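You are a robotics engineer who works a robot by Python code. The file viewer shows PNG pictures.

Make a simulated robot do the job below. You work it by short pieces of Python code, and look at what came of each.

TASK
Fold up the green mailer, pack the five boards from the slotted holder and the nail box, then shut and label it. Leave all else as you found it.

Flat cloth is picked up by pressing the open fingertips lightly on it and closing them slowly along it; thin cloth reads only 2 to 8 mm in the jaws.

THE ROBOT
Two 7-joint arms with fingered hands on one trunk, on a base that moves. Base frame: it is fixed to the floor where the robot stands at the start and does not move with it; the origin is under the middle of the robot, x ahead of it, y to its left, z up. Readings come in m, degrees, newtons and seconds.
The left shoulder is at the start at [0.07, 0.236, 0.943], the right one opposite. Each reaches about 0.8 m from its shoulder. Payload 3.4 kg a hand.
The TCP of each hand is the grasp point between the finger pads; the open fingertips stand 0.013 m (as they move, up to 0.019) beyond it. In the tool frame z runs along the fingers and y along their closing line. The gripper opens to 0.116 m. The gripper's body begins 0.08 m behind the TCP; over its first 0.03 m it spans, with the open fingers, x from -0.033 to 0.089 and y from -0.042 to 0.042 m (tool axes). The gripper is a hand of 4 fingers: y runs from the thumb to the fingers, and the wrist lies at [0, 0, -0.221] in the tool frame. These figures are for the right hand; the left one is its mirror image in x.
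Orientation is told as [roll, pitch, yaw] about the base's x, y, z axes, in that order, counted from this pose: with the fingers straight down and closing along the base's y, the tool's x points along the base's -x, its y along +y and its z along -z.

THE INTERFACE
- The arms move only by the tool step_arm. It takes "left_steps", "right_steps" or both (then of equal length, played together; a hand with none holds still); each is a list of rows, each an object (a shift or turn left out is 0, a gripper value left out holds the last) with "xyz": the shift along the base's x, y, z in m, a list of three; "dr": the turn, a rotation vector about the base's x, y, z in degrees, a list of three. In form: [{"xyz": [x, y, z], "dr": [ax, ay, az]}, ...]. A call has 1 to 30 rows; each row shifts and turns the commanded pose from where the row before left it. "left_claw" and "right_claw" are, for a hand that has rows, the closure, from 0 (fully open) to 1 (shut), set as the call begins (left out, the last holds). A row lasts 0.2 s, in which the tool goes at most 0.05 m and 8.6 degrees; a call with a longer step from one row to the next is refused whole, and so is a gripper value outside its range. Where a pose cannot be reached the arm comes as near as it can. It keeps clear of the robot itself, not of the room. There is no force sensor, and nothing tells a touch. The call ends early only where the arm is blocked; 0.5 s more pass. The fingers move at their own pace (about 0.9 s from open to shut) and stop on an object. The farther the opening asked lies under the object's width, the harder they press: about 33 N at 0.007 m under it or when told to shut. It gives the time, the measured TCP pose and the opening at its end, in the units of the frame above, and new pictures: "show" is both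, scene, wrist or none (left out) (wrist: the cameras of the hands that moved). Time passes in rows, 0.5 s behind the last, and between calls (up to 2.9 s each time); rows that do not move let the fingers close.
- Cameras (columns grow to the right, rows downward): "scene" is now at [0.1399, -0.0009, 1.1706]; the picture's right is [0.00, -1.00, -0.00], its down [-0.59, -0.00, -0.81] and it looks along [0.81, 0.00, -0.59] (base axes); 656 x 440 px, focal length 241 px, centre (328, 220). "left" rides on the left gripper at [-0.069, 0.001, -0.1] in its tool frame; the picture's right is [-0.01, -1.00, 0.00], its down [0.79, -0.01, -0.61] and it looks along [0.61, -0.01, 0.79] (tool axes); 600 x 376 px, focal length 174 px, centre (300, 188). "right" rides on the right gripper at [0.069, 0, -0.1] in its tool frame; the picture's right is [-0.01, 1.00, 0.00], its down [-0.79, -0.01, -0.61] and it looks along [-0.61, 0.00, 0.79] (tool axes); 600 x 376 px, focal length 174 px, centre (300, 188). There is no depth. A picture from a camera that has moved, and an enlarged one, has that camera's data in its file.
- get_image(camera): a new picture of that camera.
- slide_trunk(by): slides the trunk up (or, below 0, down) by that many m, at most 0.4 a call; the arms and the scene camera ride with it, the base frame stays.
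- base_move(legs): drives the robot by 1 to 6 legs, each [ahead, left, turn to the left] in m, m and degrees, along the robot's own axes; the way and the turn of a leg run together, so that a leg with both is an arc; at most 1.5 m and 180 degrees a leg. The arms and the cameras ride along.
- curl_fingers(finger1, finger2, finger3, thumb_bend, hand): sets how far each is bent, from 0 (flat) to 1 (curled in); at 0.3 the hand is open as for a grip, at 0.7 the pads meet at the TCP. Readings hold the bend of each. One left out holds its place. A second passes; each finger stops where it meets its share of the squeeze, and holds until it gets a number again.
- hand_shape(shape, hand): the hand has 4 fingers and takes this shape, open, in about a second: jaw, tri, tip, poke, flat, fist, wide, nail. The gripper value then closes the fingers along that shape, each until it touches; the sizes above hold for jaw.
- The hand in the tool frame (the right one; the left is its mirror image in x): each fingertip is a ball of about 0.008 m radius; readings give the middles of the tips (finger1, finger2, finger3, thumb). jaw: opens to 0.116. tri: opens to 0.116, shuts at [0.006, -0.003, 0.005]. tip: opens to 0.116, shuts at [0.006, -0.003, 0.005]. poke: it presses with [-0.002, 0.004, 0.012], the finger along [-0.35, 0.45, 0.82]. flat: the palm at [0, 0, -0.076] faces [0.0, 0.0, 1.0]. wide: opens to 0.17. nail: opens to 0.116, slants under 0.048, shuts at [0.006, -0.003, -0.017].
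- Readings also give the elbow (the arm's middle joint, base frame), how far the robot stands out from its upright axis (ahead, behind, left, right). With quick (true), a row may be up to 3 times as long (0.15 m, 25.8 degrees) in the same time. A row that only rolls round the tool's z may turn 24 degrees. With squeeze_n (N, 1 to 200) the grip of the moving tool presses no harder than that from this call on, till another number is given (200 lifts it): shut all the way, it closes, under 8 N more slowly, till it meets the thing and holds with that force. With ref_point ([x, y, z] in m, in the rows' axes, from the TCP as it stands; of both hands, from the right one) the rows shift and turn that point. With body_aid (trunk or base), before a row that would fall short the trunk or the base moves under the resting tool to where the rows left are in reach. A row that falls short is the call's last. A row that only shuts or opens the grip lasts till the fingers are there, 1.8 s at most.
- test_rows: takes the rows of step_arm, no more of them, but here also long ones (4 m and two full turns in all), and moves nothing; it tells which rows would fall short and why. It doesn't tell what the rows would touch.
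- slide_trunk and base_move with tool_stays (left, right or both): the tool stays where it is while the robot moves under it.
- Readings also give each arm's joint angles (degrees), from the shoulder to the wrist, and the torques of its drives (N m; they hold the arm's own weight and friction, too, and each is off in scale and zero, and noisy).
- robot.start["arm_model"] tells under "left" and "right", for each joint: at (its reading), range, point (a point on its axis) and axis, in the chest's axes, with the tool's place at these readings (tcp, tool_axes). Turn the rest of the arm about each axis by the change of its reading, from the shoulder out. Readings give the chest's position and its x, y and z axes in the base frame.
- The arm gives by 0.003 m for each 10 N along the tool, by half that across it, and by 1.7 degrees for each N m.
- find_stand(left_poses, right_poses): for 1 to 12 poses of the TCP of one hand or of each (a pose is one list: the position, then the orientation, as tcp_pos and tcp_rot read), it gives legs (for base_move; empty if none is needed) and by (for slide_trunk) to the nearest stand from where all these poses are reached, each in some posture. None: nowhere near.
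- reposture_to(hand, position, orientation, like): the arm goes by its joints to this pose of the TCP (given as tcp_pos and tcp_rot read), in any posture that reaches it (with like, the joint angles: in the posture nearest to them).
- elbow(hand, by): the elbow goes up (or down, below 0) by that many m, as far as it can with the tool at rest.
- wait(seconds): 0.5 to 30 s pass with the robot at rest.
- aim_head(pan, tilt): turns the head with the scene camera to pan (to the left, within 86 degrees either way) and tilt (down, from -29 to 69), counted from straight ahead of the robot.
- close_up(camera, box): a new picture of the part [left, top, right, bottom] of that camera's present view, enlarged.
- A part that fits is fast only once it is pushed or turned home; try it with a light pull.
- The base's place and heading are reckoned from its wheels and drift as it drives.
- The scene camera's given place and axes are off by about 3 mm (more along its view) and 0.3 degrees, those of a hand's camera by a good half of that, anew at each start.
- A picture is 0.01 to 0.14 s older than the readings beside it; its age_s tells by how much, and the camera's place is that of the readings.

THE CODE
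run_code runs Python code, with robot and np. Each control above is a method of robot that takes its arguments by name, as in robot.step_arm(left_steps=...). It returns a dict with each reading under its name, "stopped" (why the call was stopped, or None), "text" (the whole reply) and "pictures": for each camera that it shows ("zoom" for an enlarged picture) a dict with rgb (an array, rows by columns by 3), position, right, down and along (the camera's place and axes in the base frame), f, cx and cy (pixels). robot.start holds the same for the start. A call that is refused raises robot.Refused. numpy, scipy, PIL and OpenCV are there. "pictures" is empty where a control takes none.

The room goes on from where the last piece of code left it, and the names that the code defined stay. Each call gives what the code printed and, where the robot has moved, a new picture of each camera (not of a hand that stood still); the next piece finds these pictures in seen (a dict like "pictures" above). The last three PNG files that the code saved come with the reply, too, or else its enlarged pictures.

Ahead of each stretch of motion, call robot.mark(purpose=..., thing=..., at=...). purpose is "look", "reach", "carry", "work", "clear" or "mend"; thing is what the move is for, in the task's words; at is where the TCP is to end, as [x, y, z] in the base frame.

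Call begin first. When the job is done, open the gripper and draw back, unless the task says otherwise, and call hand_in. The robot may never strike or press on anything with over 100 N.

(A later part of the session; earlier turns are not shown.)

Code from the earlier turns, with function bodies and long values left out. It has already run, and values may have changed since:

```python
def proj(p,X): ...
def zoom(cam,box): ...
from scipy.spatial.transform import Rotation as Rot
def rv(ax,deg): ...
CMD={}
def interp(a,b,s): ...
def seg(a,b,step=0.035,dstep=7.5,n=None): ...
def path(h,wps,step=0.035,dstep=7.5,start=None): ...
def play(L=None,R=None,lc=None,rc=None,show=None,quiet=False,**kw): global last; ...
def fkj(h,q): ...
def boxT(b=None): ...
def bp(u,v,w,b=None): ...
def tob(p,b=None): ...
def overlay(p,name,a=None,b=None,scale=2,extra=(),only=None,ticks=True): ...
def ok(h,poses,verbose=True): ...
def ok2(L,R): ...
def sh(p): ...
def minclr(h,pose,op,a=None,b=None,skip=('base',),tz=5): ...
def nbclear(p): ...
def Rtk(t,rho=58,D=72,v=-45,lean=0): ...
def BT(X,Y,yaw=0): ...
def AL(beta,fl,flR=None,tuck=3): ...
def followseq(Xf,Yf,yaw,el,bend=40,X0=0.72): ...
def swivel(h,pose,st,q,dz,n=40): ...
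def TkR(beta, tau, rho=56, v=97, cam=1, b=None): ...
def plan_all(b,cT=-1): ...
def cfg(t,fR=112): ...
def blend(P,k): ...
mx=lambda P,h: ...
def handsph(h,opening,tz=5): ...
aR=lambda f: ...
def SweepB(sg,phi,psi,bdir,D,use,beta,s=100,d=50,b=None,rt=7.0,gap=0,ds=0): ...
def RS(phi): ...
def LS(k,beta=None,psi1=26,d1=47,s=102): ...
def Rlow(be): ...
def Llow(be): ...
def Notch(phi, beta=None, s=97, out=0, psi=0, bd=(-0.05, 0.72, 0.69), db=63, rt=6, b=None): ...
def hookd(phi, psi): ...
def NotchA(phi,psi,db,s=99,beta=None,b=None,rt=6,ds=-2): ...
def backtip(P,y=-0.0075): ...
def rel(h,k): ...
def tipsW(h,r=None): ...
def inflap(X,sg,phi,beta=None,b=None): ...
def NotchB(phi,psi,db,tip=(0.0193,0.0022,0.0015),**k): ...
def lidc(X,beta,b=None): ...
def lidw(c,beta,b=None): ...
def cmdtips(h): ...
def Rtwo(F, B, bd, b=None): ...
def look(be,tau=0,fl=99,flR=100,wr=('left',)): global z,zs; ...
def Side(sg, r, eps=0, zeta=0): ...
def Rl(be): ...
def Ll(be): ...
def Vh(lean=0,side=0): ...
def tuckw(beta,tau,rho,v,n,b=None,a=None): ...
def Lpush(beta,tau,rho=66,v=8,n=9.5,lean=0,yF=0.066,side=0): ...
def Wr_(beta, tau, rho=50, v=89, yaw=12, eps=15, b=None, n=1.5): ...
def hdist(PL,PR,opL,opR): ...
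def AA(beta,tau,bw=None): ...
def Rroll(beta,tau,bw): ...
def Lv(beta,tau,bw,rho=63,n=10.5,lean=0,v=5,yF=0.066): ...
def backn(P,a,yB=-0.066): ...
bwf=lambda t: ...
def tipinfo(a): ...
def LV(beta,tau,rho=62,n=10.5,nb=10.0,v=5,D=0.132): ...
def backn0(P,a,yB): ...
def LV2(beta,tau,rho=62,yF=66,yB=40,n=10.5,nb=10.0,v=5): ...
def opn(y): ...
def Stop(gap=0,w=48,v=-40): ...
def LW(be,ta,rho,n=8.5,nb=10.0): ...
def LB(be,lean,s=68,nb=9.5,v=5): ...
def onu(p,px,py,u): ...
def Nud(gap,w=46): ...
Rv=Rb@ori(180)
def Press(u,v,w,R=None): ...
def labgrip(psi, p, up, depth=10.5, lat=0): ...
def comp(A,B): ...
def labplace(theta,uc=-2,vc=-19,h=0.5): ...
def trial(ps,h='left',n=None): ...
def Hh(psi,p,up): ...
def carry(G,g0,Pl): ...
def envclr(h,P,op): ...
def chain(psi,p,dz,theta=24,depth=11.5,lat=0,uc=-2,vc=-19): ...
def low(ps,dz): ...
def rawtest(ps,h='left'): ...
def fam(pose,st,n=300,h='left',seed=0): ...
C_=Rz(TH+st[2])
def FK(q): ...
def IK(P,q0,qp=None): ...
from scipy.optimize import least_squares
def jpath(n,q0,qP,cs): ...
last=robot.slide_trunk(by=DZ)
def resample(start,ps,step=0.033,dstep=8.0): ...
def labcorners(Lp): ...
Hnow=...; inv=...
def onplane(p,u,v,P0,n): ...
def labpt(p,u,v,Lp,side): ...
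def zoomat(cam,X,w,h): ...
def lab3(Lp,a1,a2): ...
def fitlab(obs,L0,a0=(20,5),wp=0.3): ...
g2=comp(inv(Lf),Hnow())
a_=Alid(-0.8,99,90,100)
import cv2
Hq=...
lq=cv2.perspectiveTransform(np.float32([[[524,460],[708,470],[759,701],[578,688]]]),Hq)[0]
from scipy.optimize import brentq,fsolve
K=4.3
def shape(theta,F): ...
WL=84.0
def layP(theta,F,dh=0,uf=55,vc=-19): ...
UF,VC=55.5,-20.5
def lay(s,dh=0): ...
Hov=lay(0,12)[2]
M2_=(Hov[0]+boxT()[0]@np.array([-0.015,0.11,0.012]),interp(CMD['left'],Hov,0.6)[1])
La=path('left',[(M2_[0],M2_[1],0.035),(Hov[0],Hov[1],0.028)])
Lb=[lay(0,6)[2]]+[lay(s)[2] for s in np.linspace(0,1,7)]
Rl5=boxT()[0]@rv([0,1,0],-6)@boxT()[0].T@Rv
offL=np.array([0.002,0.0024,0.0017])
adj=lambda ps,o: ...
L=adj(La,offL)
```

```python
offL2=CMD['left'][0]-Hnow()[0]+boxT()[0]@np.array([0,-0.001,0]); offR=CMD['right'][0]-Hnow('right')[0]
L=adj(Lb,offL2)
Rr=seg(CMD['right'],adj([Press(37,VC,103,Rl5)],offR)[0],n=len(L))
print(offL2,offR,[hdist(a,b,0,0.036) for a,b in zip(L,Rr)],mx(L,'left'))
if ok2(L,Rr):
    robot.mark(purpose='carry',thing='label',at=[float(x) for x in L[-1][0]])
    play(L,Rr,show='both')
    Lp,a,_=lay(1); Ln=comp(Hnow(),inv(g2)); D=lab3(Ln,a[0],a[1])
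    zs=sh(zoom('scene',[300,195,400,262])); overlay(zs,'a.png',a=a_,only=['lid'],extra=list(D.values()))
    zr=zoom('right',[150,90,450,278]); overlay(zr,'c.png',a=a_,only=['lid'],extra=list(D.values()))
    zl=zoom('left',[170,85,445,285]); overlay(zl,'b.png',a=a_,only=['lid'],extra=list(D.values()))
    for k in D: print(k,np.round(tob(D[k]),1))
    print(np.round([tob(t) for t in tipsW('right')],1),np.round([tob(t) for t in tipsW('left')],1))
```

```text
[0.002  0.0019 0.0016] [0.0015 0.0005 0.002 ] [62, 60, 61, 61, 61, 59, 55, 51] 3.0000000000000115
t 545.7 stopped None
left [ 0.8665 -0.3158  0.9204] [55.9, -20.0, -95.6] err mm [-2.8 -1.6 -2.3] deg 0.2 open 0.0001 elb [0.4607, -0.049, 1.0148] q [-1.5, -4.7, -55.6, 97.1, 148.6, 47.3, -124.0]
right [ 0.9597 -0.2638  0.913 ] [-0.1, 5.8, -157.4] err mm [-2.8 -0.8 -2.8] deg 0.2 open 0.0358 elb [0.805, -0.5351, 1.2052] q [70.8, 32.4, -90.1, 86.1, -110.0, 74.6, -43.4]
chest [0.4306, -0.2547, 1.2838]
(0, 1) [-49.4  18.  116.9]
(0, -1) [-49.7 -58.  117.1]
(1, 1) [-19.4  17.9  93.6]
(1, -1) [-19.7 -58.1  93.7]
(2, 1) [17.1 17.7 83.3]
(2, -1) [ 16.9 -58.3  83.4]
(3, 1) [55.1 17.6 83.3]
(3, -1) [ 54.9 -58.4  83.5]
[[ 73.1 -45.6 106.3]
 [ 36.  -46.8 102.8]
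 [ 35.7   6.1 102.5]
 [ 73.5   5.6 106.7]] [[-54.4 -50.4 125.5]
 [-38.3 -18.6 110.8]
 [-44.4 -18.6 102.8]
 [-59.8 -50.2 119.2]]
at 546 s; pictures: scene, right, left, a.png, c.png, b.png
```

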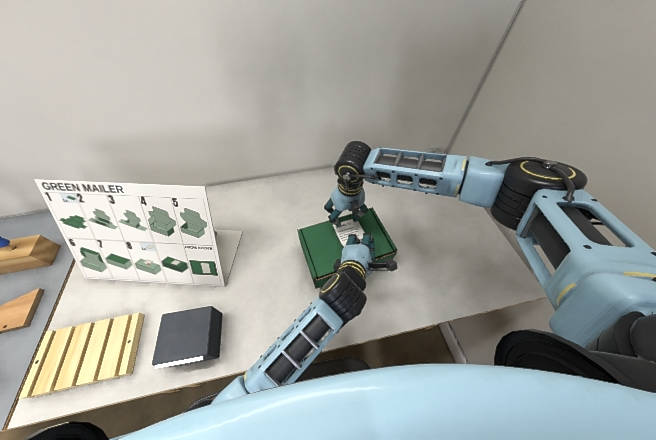

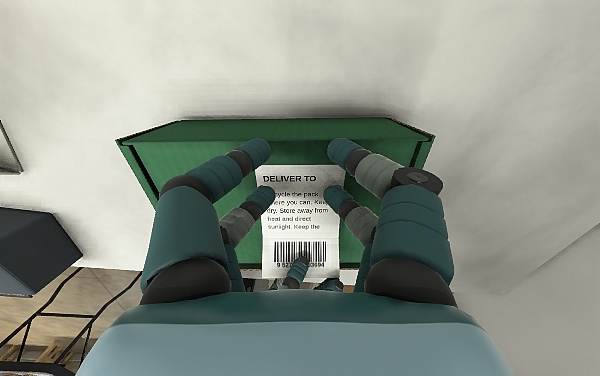

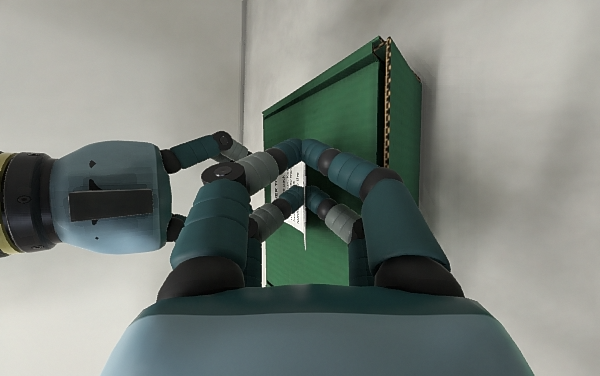

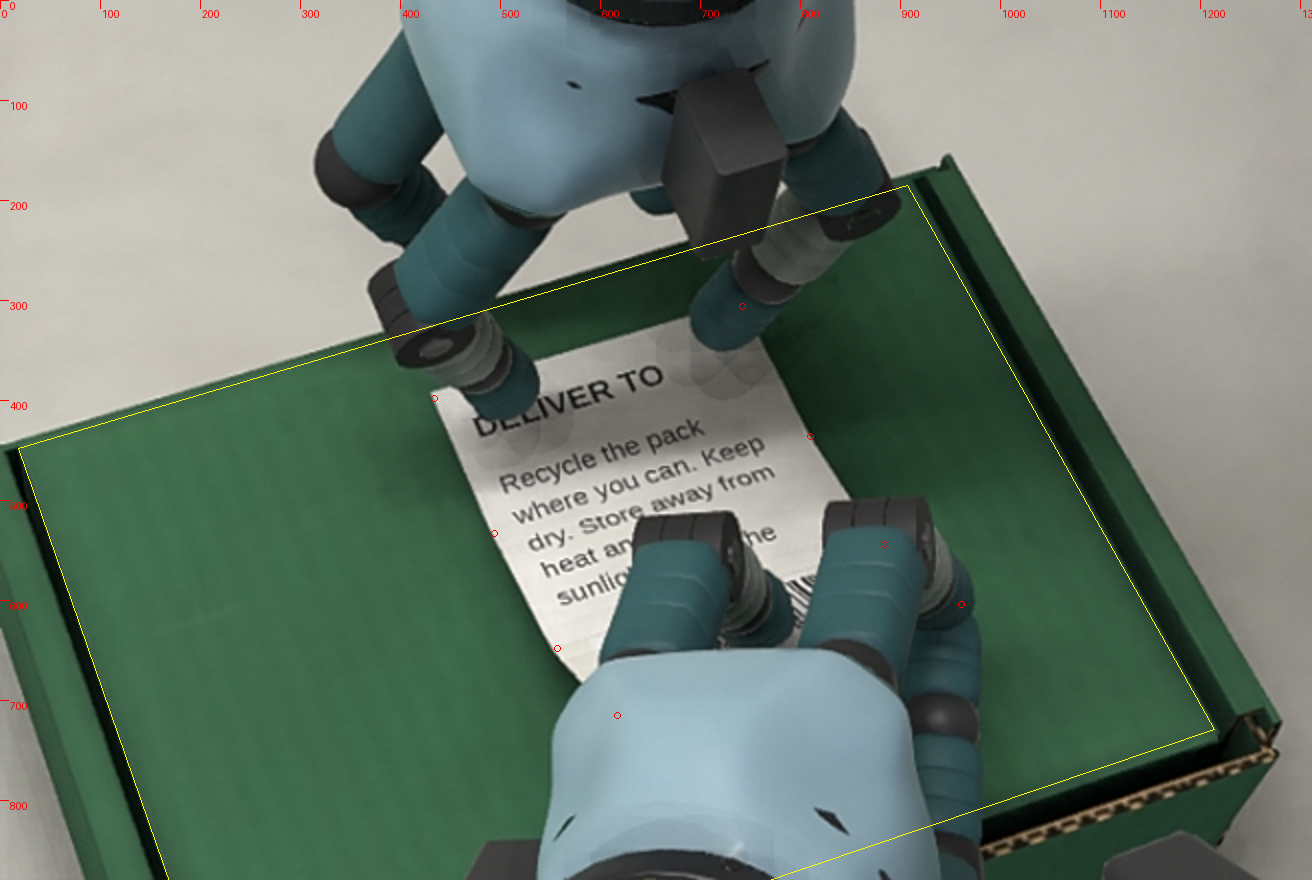

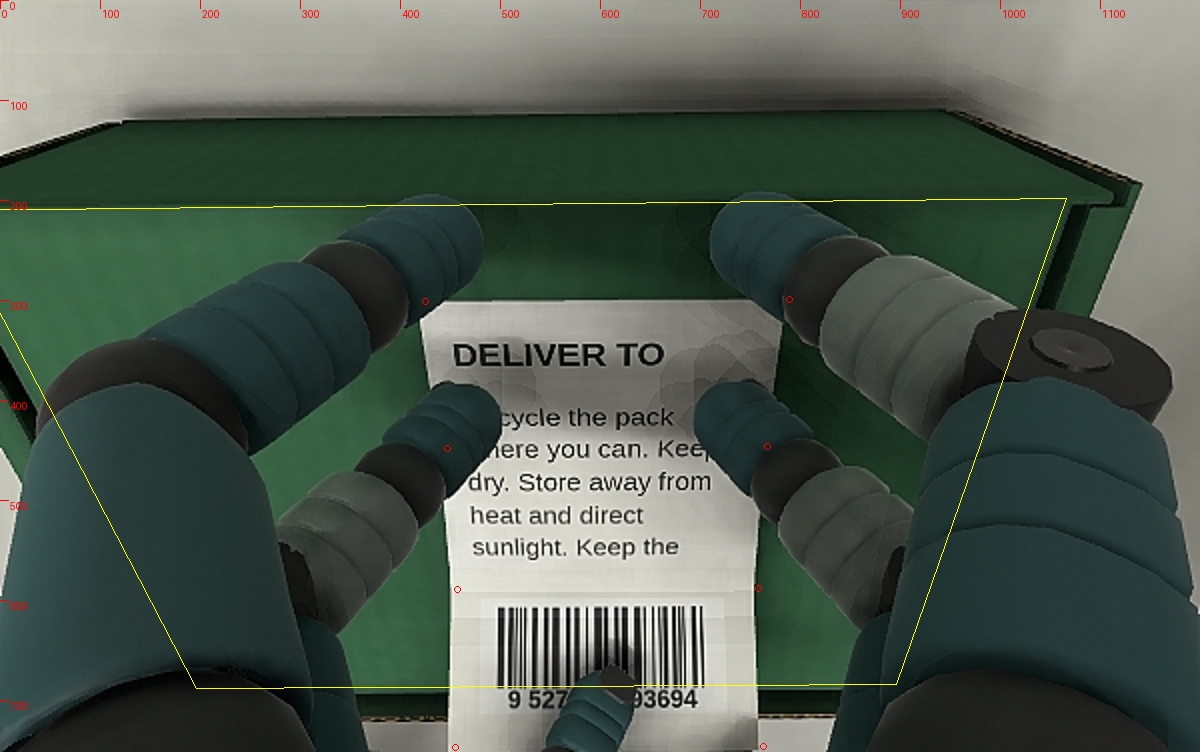

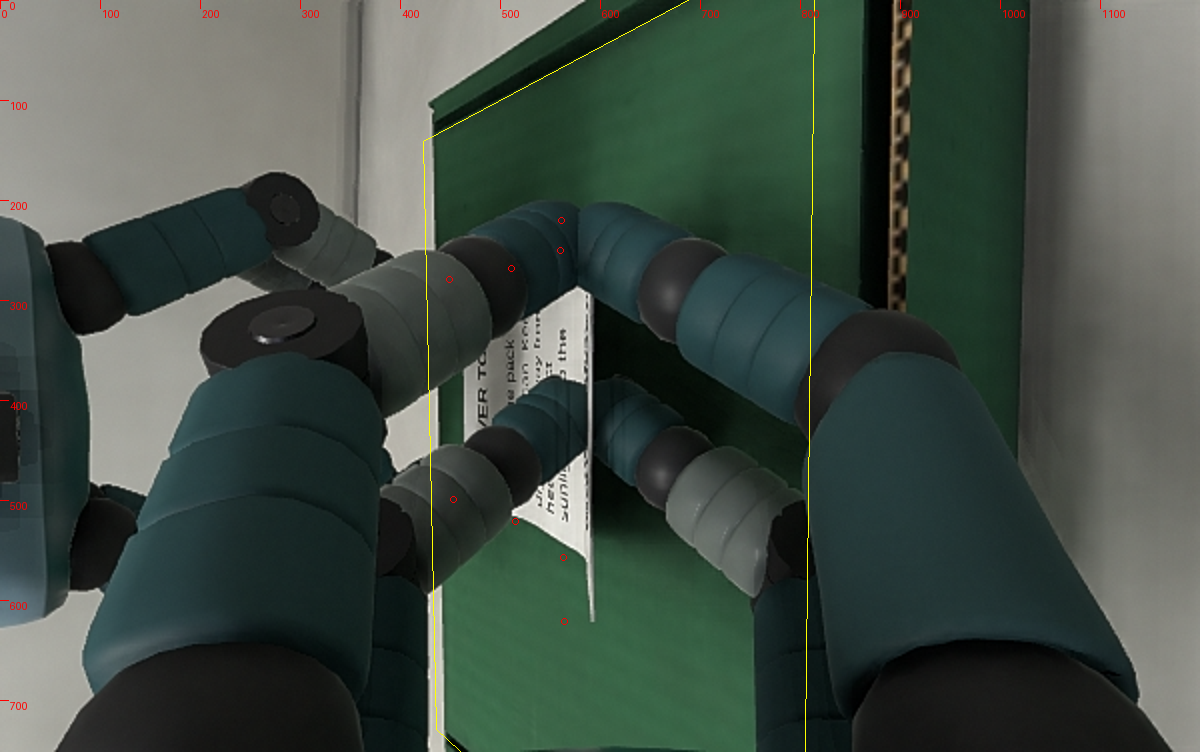

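```python
offR=CMD['right'][0]-Hnow('right')[0]
tq0=np.array(last['right_joint torques'])
Rr=adj([Press(37,VC,w,Rl5) for w in (96,91,87.5,87.5)],offR)
if ok('right',Rr):
    robot.mark(purpose='work',thing='label',at=[float(x) for x in Rr[-1][0]])
    play(None,Rr,show='both')
    print(np.round([tob(t) for t in tipsW('right')],1),tq0,last['right_joint torques'])
    def force(h,dt):
        P,R_,pts,J=fkj(h,np.array(last[h+'_joint angles'])); return np.round(boxT()[0].T@C_@np.linalg.lstsq(J[:3].T,dt,rcond=None)[0],1)
    print('F',force('right',np.array(last['right_joint torques'])-tq0))
    zr=zoom('right',[150,90,450,278]); overlay(zr,'c.png',a=a_,only=['lid'],extra=list(D.values()))
```

```text
t 546.7 stopped None
left [ 0.8661 -0.3158  0.9206] [55.9, -20.0, -95.6] err mm [-3.2 -1.6 -2.1] deg 0.2 open 0.0001 elb [0.4607, -0.0505, 1.0106] q [-1.5, -4.7, -55.6, 97.1, 148.6, 47.3, -124.0]
right [ 0.9613 -0.262   0.9008] [-0.1, 5.8, -157.3] err mm [-2.4  0.7 -0.2] deg 0.2 open 0.0358 elb [0.7998, -0.5311, 1.1988] q [69.7, 31.6, -90.6, 84.3, -110.7, 73.2, -44.0]
chest [0.4302, -0.2547, 1.2839]
[[ 75.3 -44.6  94.1]
 [ 38.2 -45.8  90.6]
 [ 37.9   7.1  90.3]
 [ 75.6   6.6  94.5]] [12.75 -0.72  6.12  0.95  0.   -0.06 -0.08] [10.8, -0.41, 4.91, 0.88, 0.03, -0.11, -0.04]
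F [-0.3 -0.  -3.8]
at 547 s; pictures: scene, right, c.png
```

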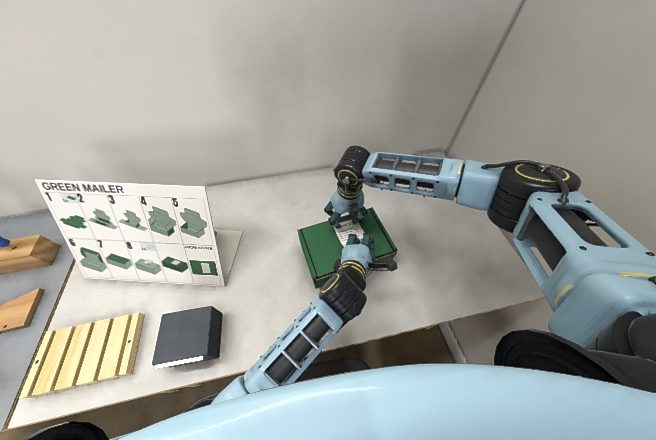

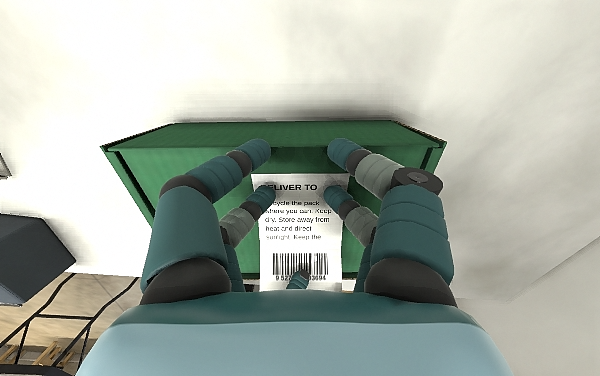

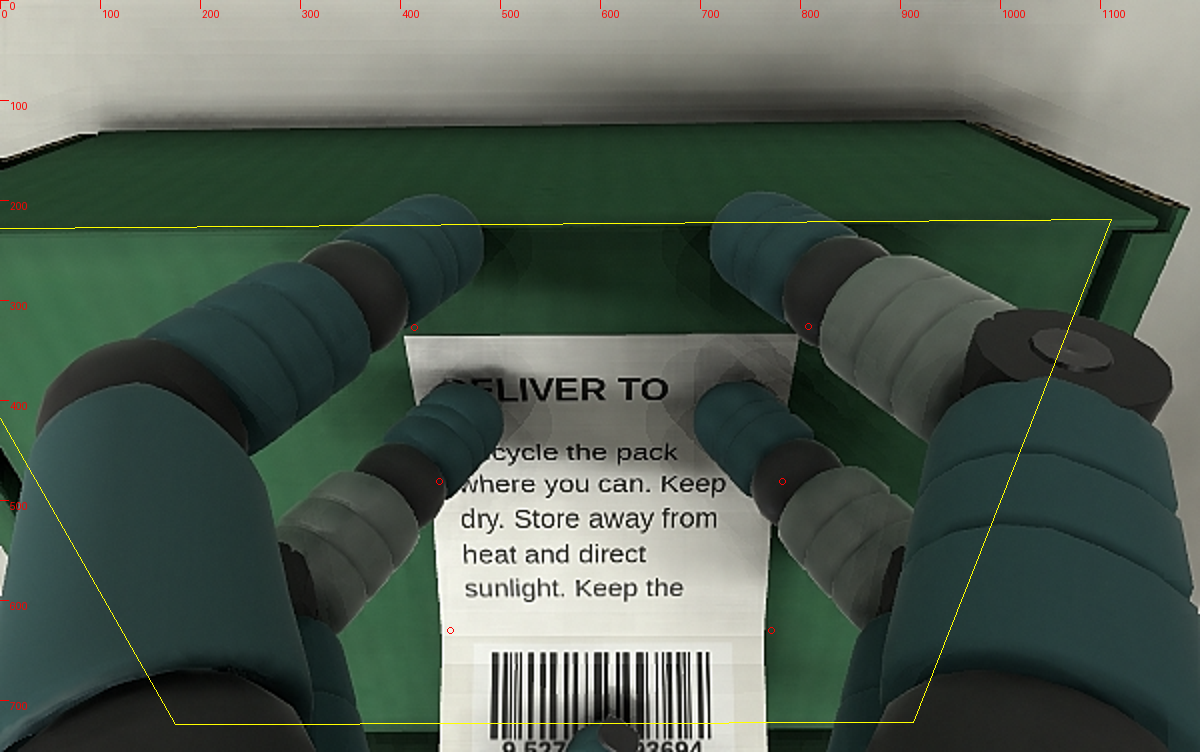

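```python
Rr=adj([Press(37,VC,85,Rl5)],offR)
ax=Ln[1][:,0]; P0=CMD['left']
L=[P0,P0]+[(P0[0]-ax*d+np.array([0,0,dz]),P0[1]) for d,dz in ((0.008,0.0),(0.02,0),(0.036,0.002),(0.052,0.006))]
print([minclr('left',(p[0]-offL2,p[1]),0.01,a=a_) for p in L])
if ok2(L,Rr):
    robot.mark(purpose='clear',thing='label',at=[float(x) for x in L[-1][0]])
    play(L,Rr,lc=1-0.010/0.116,show='both')
    print(np.round([tob(t) for t in tipsW('right')],1)); print('F',force('right',np.array(last['right_joint torques'])-tq0))
    tgt=[bp(UF-du,VC+dv,83.5) for du in (0,38,76,114) for dv in (-38,38)]
    zr=zoom('right',[150,110,450,298]); overlay(zr,'c.png',a=a_,only=['lid'],extra=tgt)
    zl=zoom('left',[150,85,445,285]); overlay(zl,'b.png',a=a_,only=['lid'],extra=tgt)
```

```text
[(6.3, 'lid:f3mid'), (6.3, 'lid:f3mid'), (11.4, 'lid:f3mid'), (19.1, 'lid:f3mid'), (31.4, 'lid:f3tip'), (46.4, 'lid:f3tip')]
t 548.4 stopped None
left [ 0.8292 -0.3312  0.9572] [55.9, -20.0, -95.6] err mm [-2.2 -1.4 -3.4] deg 0.2 open 0.0106 elb [0.4375, -0.0626, 1.0127] q [-6.5, -5.2, -59.6, 105.8, 144.6, 54.2, -125.8]
right [ 0.9604 -0.2631  0.9005] [0.0, 5.5, -157.2] err mm [-3.3 -0.4  2. ] deg 0.5 open 0.036 elb [0.8003, -0.5307, 1.1985] q [69.6, 31.3, -90.6, 83.7, -110.5, 73.2, -44.3]
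chest [0.4291, -0.2543, 1.2827]
[[ 74.  -45.2  93.7]
 [ 36.1 -45.   91.1]
 [ 36.9   4.6  91.1]
 [ 74.3   6.   94. ]]
F [ 0.3 -0.7 -7. ]
at 549 s; pictures: scene, left, c.png, b.png
```

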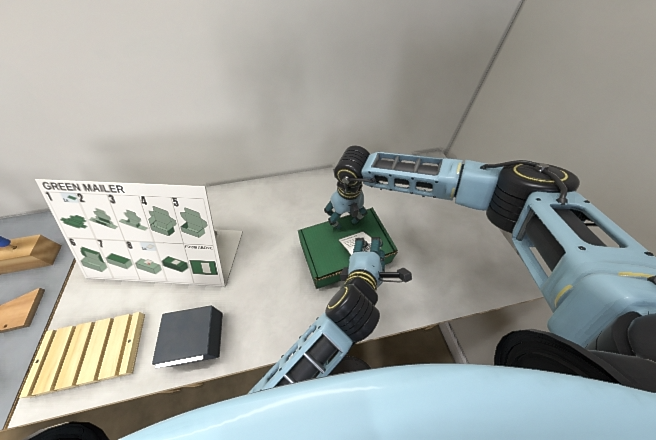

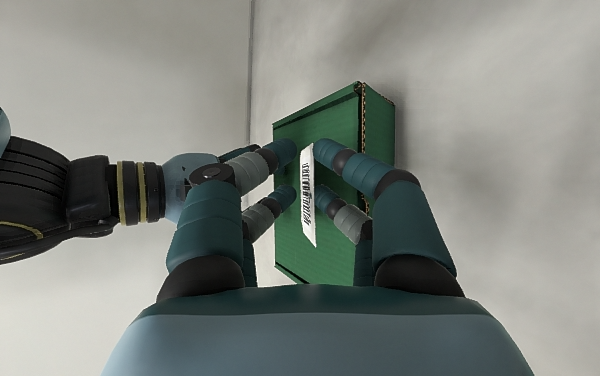

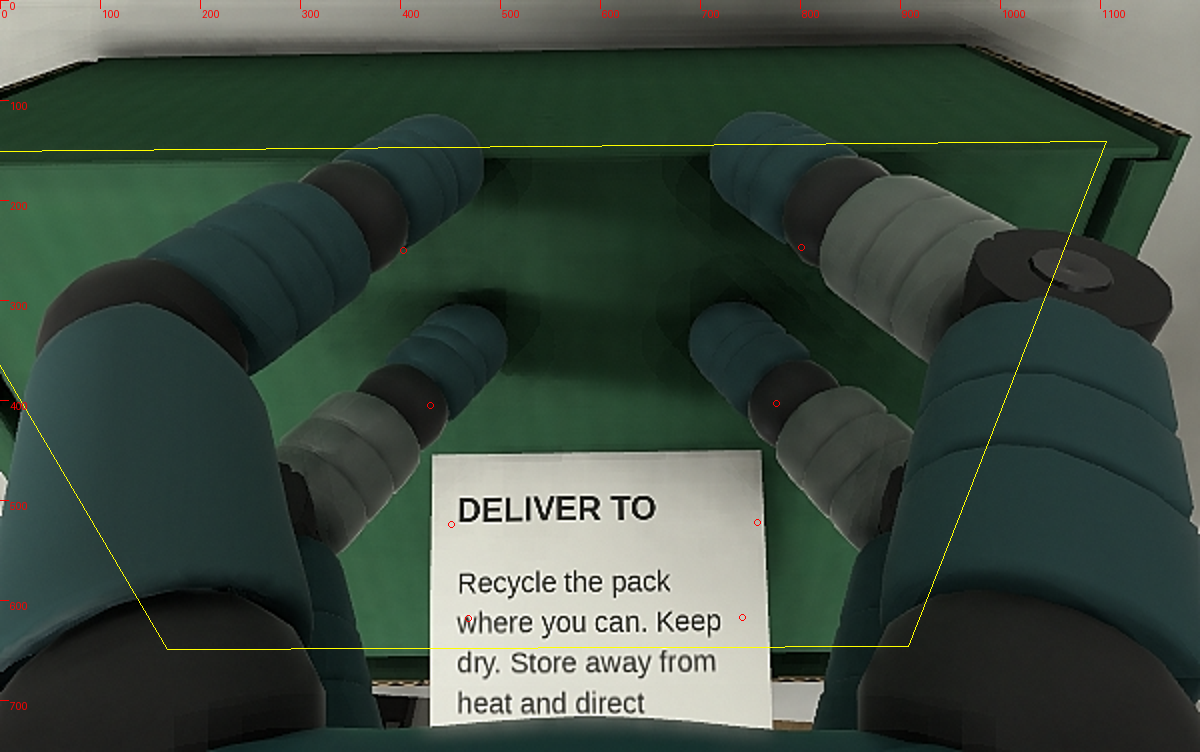

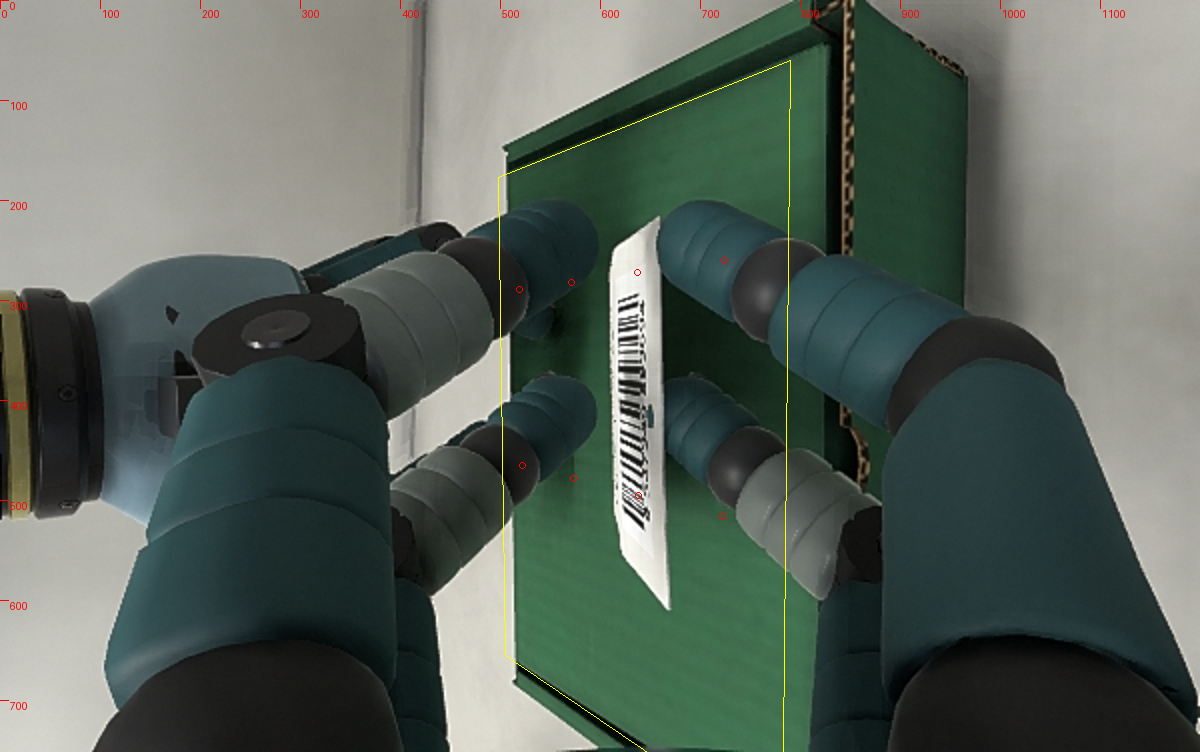

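```python
zl=zoom('left',[265,130,365,255]); overlay(zl,'b.png',only=[],extra=list(tipsW('left')))
zs=sh(zoom('scene',[320,215,400,269])); overlay(zs,'a.png',only=[],extra=list(tipsW('left')))
zr=zoom('right',[220,195,380,295]); overlay(zr,'c.png',only=[],extra=list(tipsW('left')))
print(np.round([tob(t) for t in tipsW('left')],1)); print(last['left_fingertips'],last['left_bend'],last['left_joint torques'])
```

```text
[[ -90.3  -50.   167.3]
 [ -73.1  -19.9  154.4]
 [ -90.2  -18.2  134.3]
 [-104.9  -50.5  147.2]]
[[-0.0187, 0.0124, 0.004], [0.0183, 0.0126, 0.0049], [0.019, -0.0138, 0.0036], [-0.0187, -0.0124, 0.0055]] [0.67, 0.67, 0.66, 0.66] [2.4, -7.06, -0.91, 9.12, -0.41, -0.36, -0.04]
at 549 s; pictures: b.png, a.png, c.png
```

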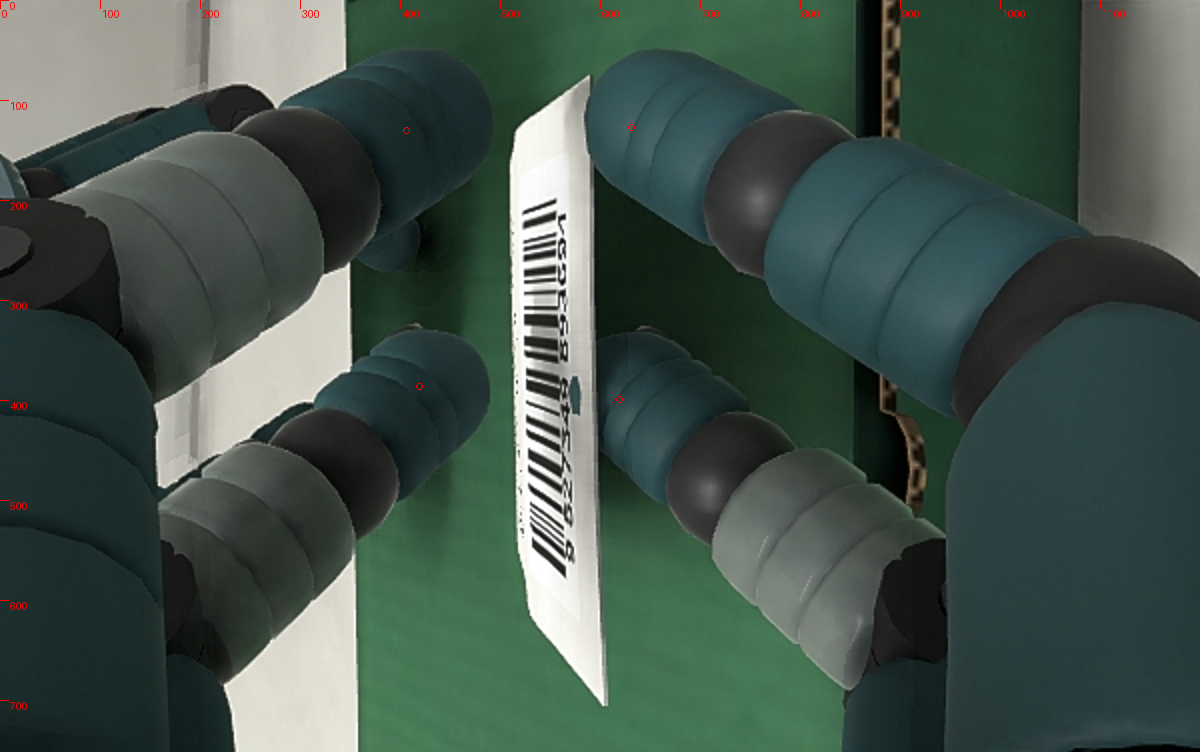

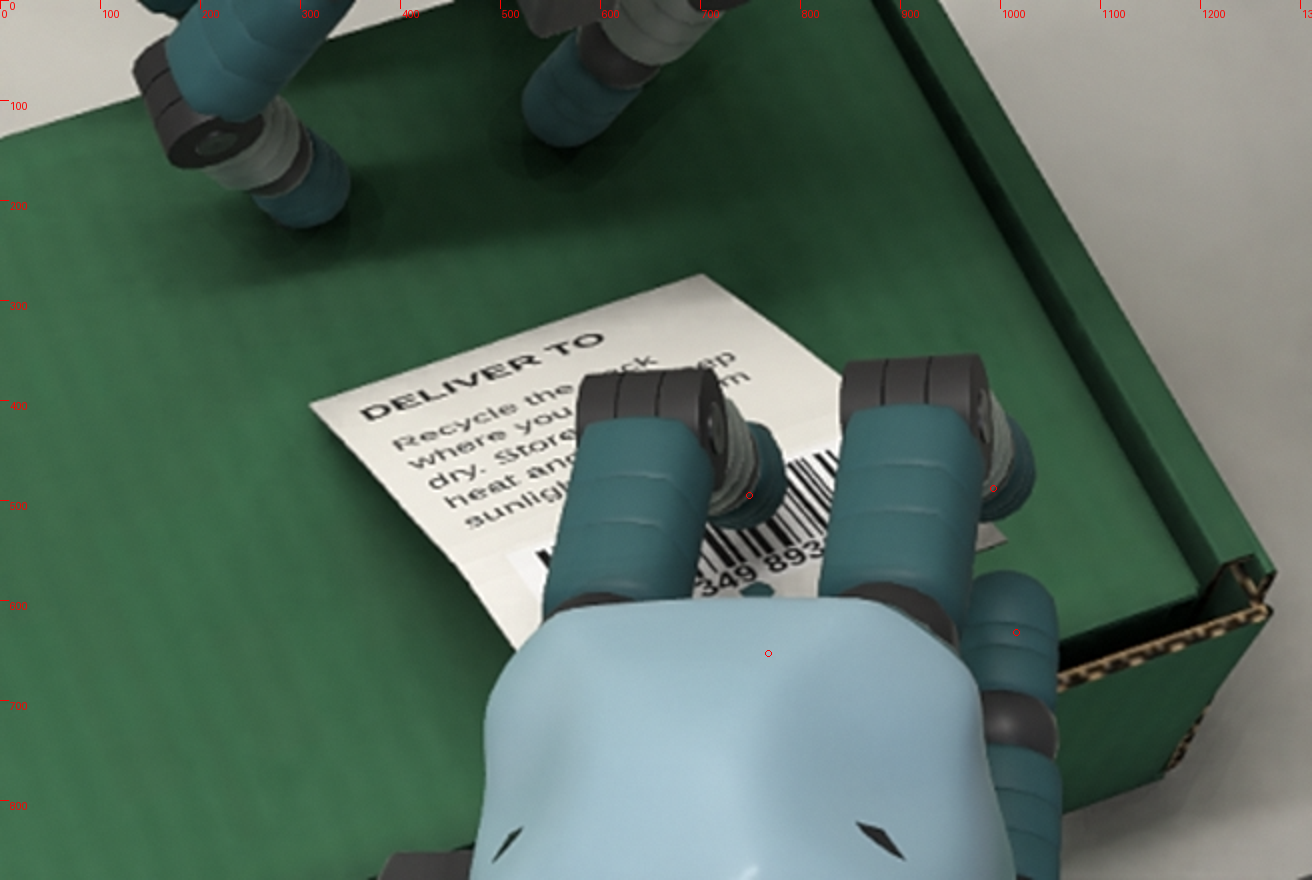

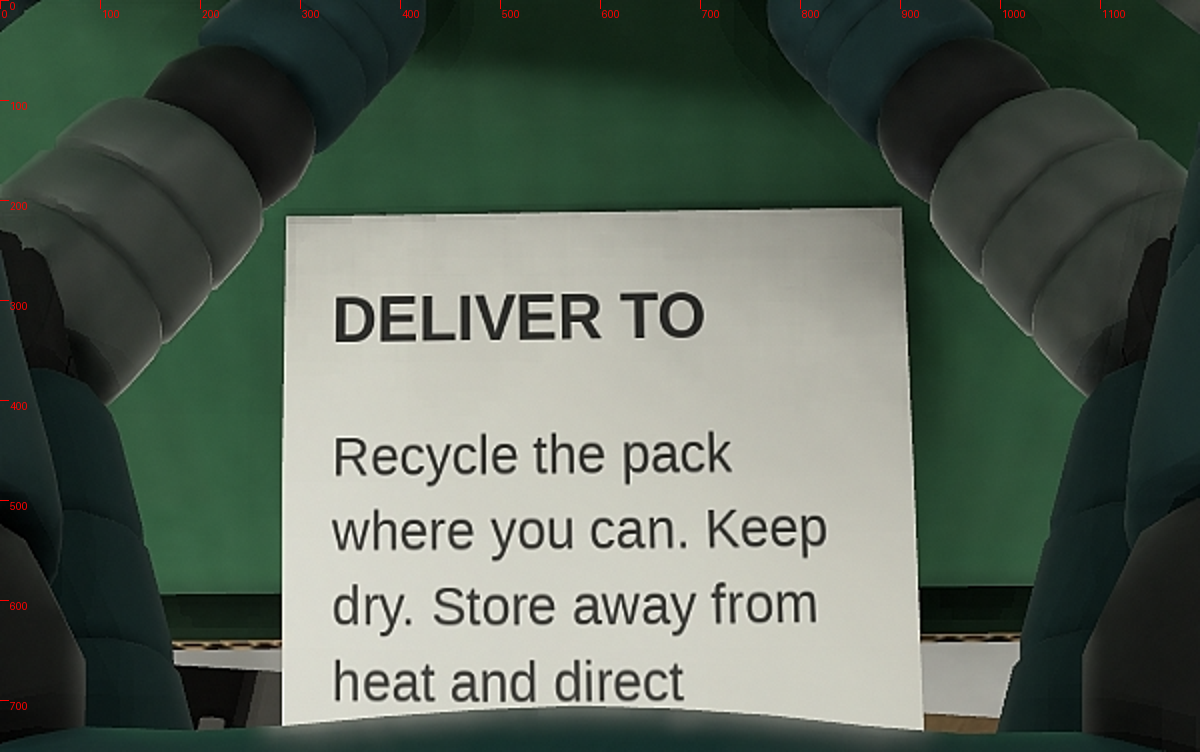

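```python
def shl(p):
    q=dict(p); q['position']=np.array(p['position'])-0.0027*np.array(p['right']); return q
zl_=shl(zl)
obs=[(zs,(3,1),309,404),(zs,(3,-1),703,273),(zs,(0,-1),1006,541),(zr,(3,1),286,216),(zr,(3,-1),901,207),
     (zl_,(0,-1),590,75),(zl_,(0,1),607,705),(zl_,(1,-1),514,133),(zl_,(1,1),529,613)]
Ln=comp(Hnow(),inv(g2))
Lf,a1,a2=fitlab(obs,Ln,wp=0.02); D=lab3(Lf,a1,a2)
print('pitch',np.degrees(np.arcsin(-Lf[1][2,0])), 'f3 in label',np.round(Lf[1].T@(tipsW('left')[2]-Lf[0])*1000,1))
for k in D: print(k,np.round(tob(D[k]),1))
print('free shape at this pitch',shape(np.degrees(np.arcsin(-Lf[1][2,0])),0))
overlay(zs,'a.png',only=[],extra=list(D.values()))
```

```text
dx [  4.2   0.4  -8.6  -1.6 -11.6   0.8   2.2  15.1] res mm [ 0.3  0.5 -0.1 -0.4  1.1  1.2 -0.3 -0.2 -0.2  0.1 -0.7  1.3 -0.6 -1.
  0.   0.3  0.1 -0.3]
pitch 26.3635478420566 f3 in label [ 6.1  1.4 -8.3]
(0, 1) [-92.8  18.6 143.8]
(0, -1) [-91.  -57.4 145.1]
(1, 1) [-58.8  19.1 126.9]
(1, -1) [-57.  -56.9 128.2]
(2, 1) [-25.4  19.5 108.7]
(2, -1) [-23.6 -56.4 110. ]
(3, 1) [ 2.1 19.7 82.5]
(3, -1) [  3.9 -56.2  83.8]
free shape at this pitch (array([13.4179,  3.2309]), np.float64(91.03629912139445), np.float64(67.11111169398983))
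at 549 s; pictures: a.png
```

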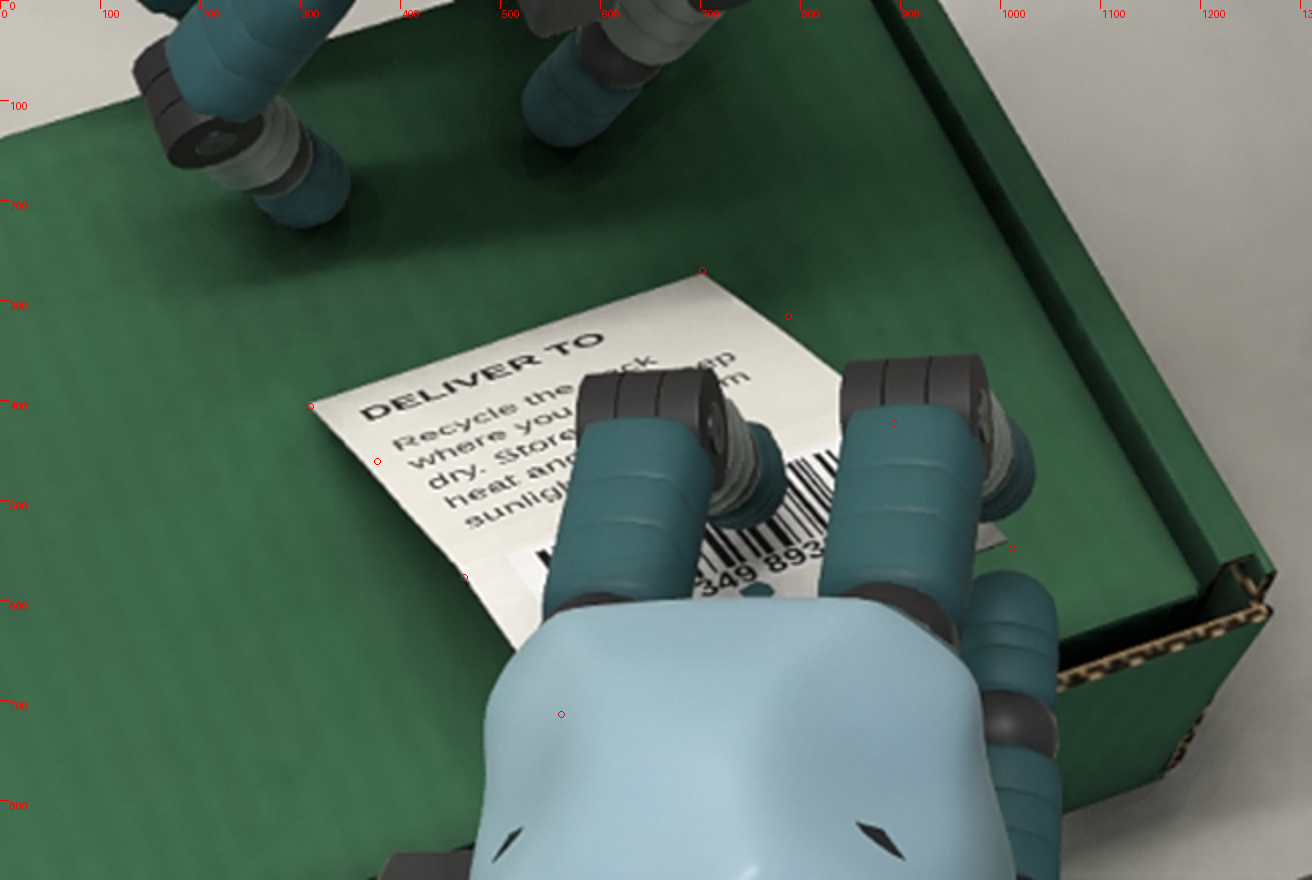

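```python
obs2=obs+[(zs,(1,1),465,578)]
def fitlab2(obs,L0):
    def mod(x): return (L0[0]+L0[1]@x[:3]/1000,L0[1]@Rot.from_rotvec(np.radians(x[3:6])).as_matrix())
    def res(x):
        D=lab3(mod(x),x[6],x[7]); out=[]
        for p,k,u,v in obs:
            dist=np.linalg.norm(D[k]-p['position']); out+=list((proj(p,D[k])-np.array([u,v])/2)/p['f']*dist*1000)
        return np.r_[out,0.02*x[:3],0.05*x[3:6],0.6*(x[7]-0.2*x[6])]
    r=least_squares(res,np.r_[np.zeros(6),10,2]); print('dx',np.round(r.x,1),'res mm',np.round(r.fun,1)); return mod(r.x),r.x[6],r.x[7]
Lf,a1,a2=fitlab2(obs,Ln); D=lab3(Lf,a1,a2); th3=np.degrees(np.arcsin(-Lf[1][2,0])); print('pitch',th3,'f3',np.round(Lf[1].T@(tipsW('left')[2]-Lf[0])*1000,1))
for k in D: print(k,np.round(tob(D[k]),1))
g3=comp(inv(Lf),Hnow()); WL=83.5
def flatP(th,h1):
    p2=np.arcsin(h1/38); dx=38+38*np.cos(p2)+38*np.cos(np.radians(th)); dz=h1+38*np.sin(np.radians(th))
    Lp=(bp(UF-dx,VC,WL+dz),boxT()[0]@rv([0,1,0],th)); return Lp,comp(Lp,g3)
for th in (25,28,31,34):
    for h1 in (2,5,8):
        Lp,P=flatP(th,h1); f3=tob(P[0]+P[1]@np.array(last['left_fingertips'][2]))
        print(th,h1,np.round(f3,1),minclr('left',P,0.0106,a=a_),[hdist(P,Press(u,VC,88),0.0106,0.016) for u in (0,5,10)],trial(adj(seg(CMD['left'],P),offL2))[:90])
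```

```text
dx [  3.7   0.4  -8.6  -1.6 -11.7   0.8   9.1   1.8] res mm [ 0.3  0.5 -0.2 -0.5  1.3  1.3 -0.3 -0.3 -0.2 -0.  -0.8  1.2 -0.6 -0.8
 -0.1  0.2  0.1 -0.2  0.1  0.  -0.2 -0.1 -0.6  0.   0. ]
pitch 26.263090329215927 f3 [ 6.5  1.4 -8.5]
(0, 1) [-93.2  18.6 144.1]
(0, -1) [-91.4 -57.4 145.5]
(1, 1) [-59.1  19.1 127.3]
(1, -1) [-57.3 -56.9 128.6]
(2, 1) [-28.1  19.4 105.3]
(2, -1) [-26.3 -56.6 106.7]
(3, 1) [ 2.2 19.7 82.3]
(3, -1) [  4.  -56.2  83.7]
25 2 [-52.5 -19.1  91.1] (-1.2, 'lid:f3mid') [24, 29, 34] every row is in reach
25 5 [-52.3 -19.1  94.1] (1.8, 'lid:f3mid') [24, 28, 33] every row is in reach
25 8 [-51.7 -19.1  97.1] (4.8, 'lid:f3mid') [23, 28, 33] every row is in reach
28 2 [-52.2 -19.1  92.8] (1.3, 'lid:f3tip') [20, 25, 30] every row is in reach
28 5 [-51.9 -19.1  95.8] (4.3, 'lid:f3tip') [20, 25, 30] every row is in reach
28 8 [-51.4 -19.1  98.8] (7.3, 'lid:f3tip') [19, 24, 29] every row is in reach
31 2 [-51.8 -19.1  94.5] (2.9, 'lid:f3tip') [16, 21, 26] every row is in reach
31 5 [-51.5 -19.1  97.5] (5.9, 'lid:f3tip') [16, 21, 26] every row is in reach
31 8 [-51.  -19.1 100.5] (8.9, 'lid:f3tip') [15, 20, 25] every row is in reach
34 2 [-51.3 -19.1  96.1] (4.5, 'lid:f3tip') [12, 17, 22] every row is in reach
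34 5 [-51.  -19.1  99.1] (7.5, 'lid:f3tip') [12, 17, 22] every row is in reach
34 8 [-50.5 -19.1 102.1] (10.5, 'lid:f3tip') [11, 16, 21] every row is in reach
at 549 s; pictures: scene
```

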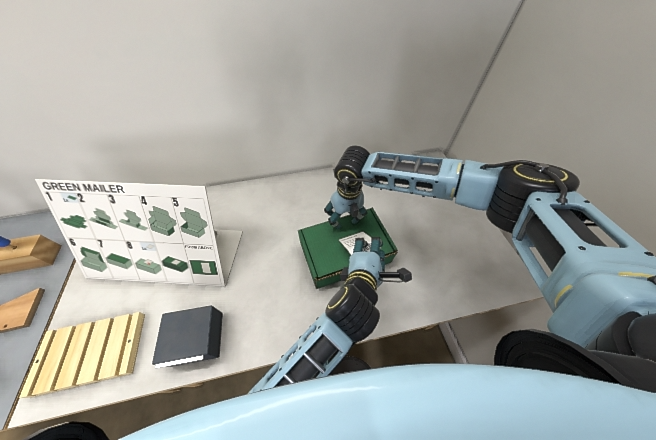

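```python
def layP3(theta,F,dh=0):
    a,dx,dz=shape(theta,F); Lp=(bp(UF-dx,VC,WL+dz+dh),boxT()[0]@rv([0,1,0],theta)); return comp(Lp,g3)
Ff=brentq(lambda F:31+shape(31,F)[0].sum(),0,5)
offL3=CMD['left'][0]-Hnow()[0]; H0=(CMD['left'][0]-offL3,CMD['left'][1])
Hv=layP3(26.3,0,6)
Lq=[H0,(H0[0]+[0,0,0.010],H0[1]),(interp(H0,Hv,0.4)[0]+[0,0,0.007],interp(H0,Hv,0.4)[1]),(interp(H0,Hv,0.8)[0]+[0,0,0.003],interp(H0,Hv,0.8)[1]),Hv]+[layP3(26.3+4.7*s,Ff*s) for s in np.linspace(0,1,6)]+[flatP(31,3)[1]]
Rq=[Press(39,VC,104,Rl5),Press(44,VC,124,interp((0,Rl5),(0,Rv),0.5)[1])]+[Press(46,VC,128)]*4+[Press(u,VC,w) for u,w in ((42,126),(35,122),(27,117),(19,112),(12,106),(6,100))]
offR=np.array([0.0025,0.0005,0.0025])
print([hdist(a,b,0.0106,0.016) for a,b in zip(Lq,Rq)],[minclr('left',a,0.0106,a=a_)[0] for a in Lq])
L=adj(Lq,offL3); Rr=adj(Rq,offR)
print(mx(L,'left'),mx(Rr,'right'))
if ok2(L,Rr):
    robot.mark(purpose='mend',thing='label',at=[float(x) for x in L[-1][0]])
    play(L,Rr,rc=1-0.016/0.116,show='both')
    Ln=comp(Hnow(),inv(g3)); tgt=[bp(UF-du,VC+dv,83.5) for du in (0,38,76) for dv in (-38,38)]+labcorners(Ln)[:2]
    zs=sh(zoom('scene',[300,195,400,262])); overlay(zs,'a.png',a=a_,only=['lid'],extra=tgt)
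    zr=zoom('right',[150,70,450,258]); overlay(zr,'c.png',a=a_,only=['lid'],extra=tgt)
    zl=shl(zoom('left',[170,85,445,285])); overlay(zl,'b.png',a=a_,only=['lid'],extra=tgt)
    print(np.round([tob(t) for t in tipsW('right')],1),np.round([tob(t) for t in tipsW('left')],1))
```

```text
[68, 81, 68, 48, 39, 43, 44, 43, 40, 34, 28, 23] [44.4, 54.2, 54.5, 54.7, 53.3, 47.3, 43.3, 37.2, 29.1, 19.6, 9.6, 3.9]
0.9400000000000085 3.000000000000001
t 551.5 stopped None
left [ 0.8669 -0.3185  0.9187] [51.3, -21.4, -95.6] err mm [-1.6 -2.9 -3. ] deg 0.4 open 0.0103 elb [0.4667, -0.0541, 1.012] q [-0.8, -5.9, -53.6, 97.9, 156.7, 50.6, -130.3]
right [ 0.9333 -0.2765  0.9102] [-0.2, 0.2, -157.5] err mm [-2.1 -1.8 -1.1] deg 0.4 open 0.0159 elb [0.7993, -0.5456, 1.2001] q [70.2, 34.0, -90.0, 88.6, -106.5, 78.3, -43.3]
chest [0.4294, -0.254, 1.2835]
[[ 44.4 -38.2 101.5]
 [  6.1 -38.1 101.5]
 [  6.2  -5.8 101.2]
 [ 44.3  -5.6 103.2]] [[-50.1 -53.1 128.4]
 [-33.1 -23.3 114.5]
 [-50.9 -20.7  96.4]
 [-66.2 -52.8 109.5]]
at 552 s; pictures: scene, right, left, a.png, c.png, b.png
```

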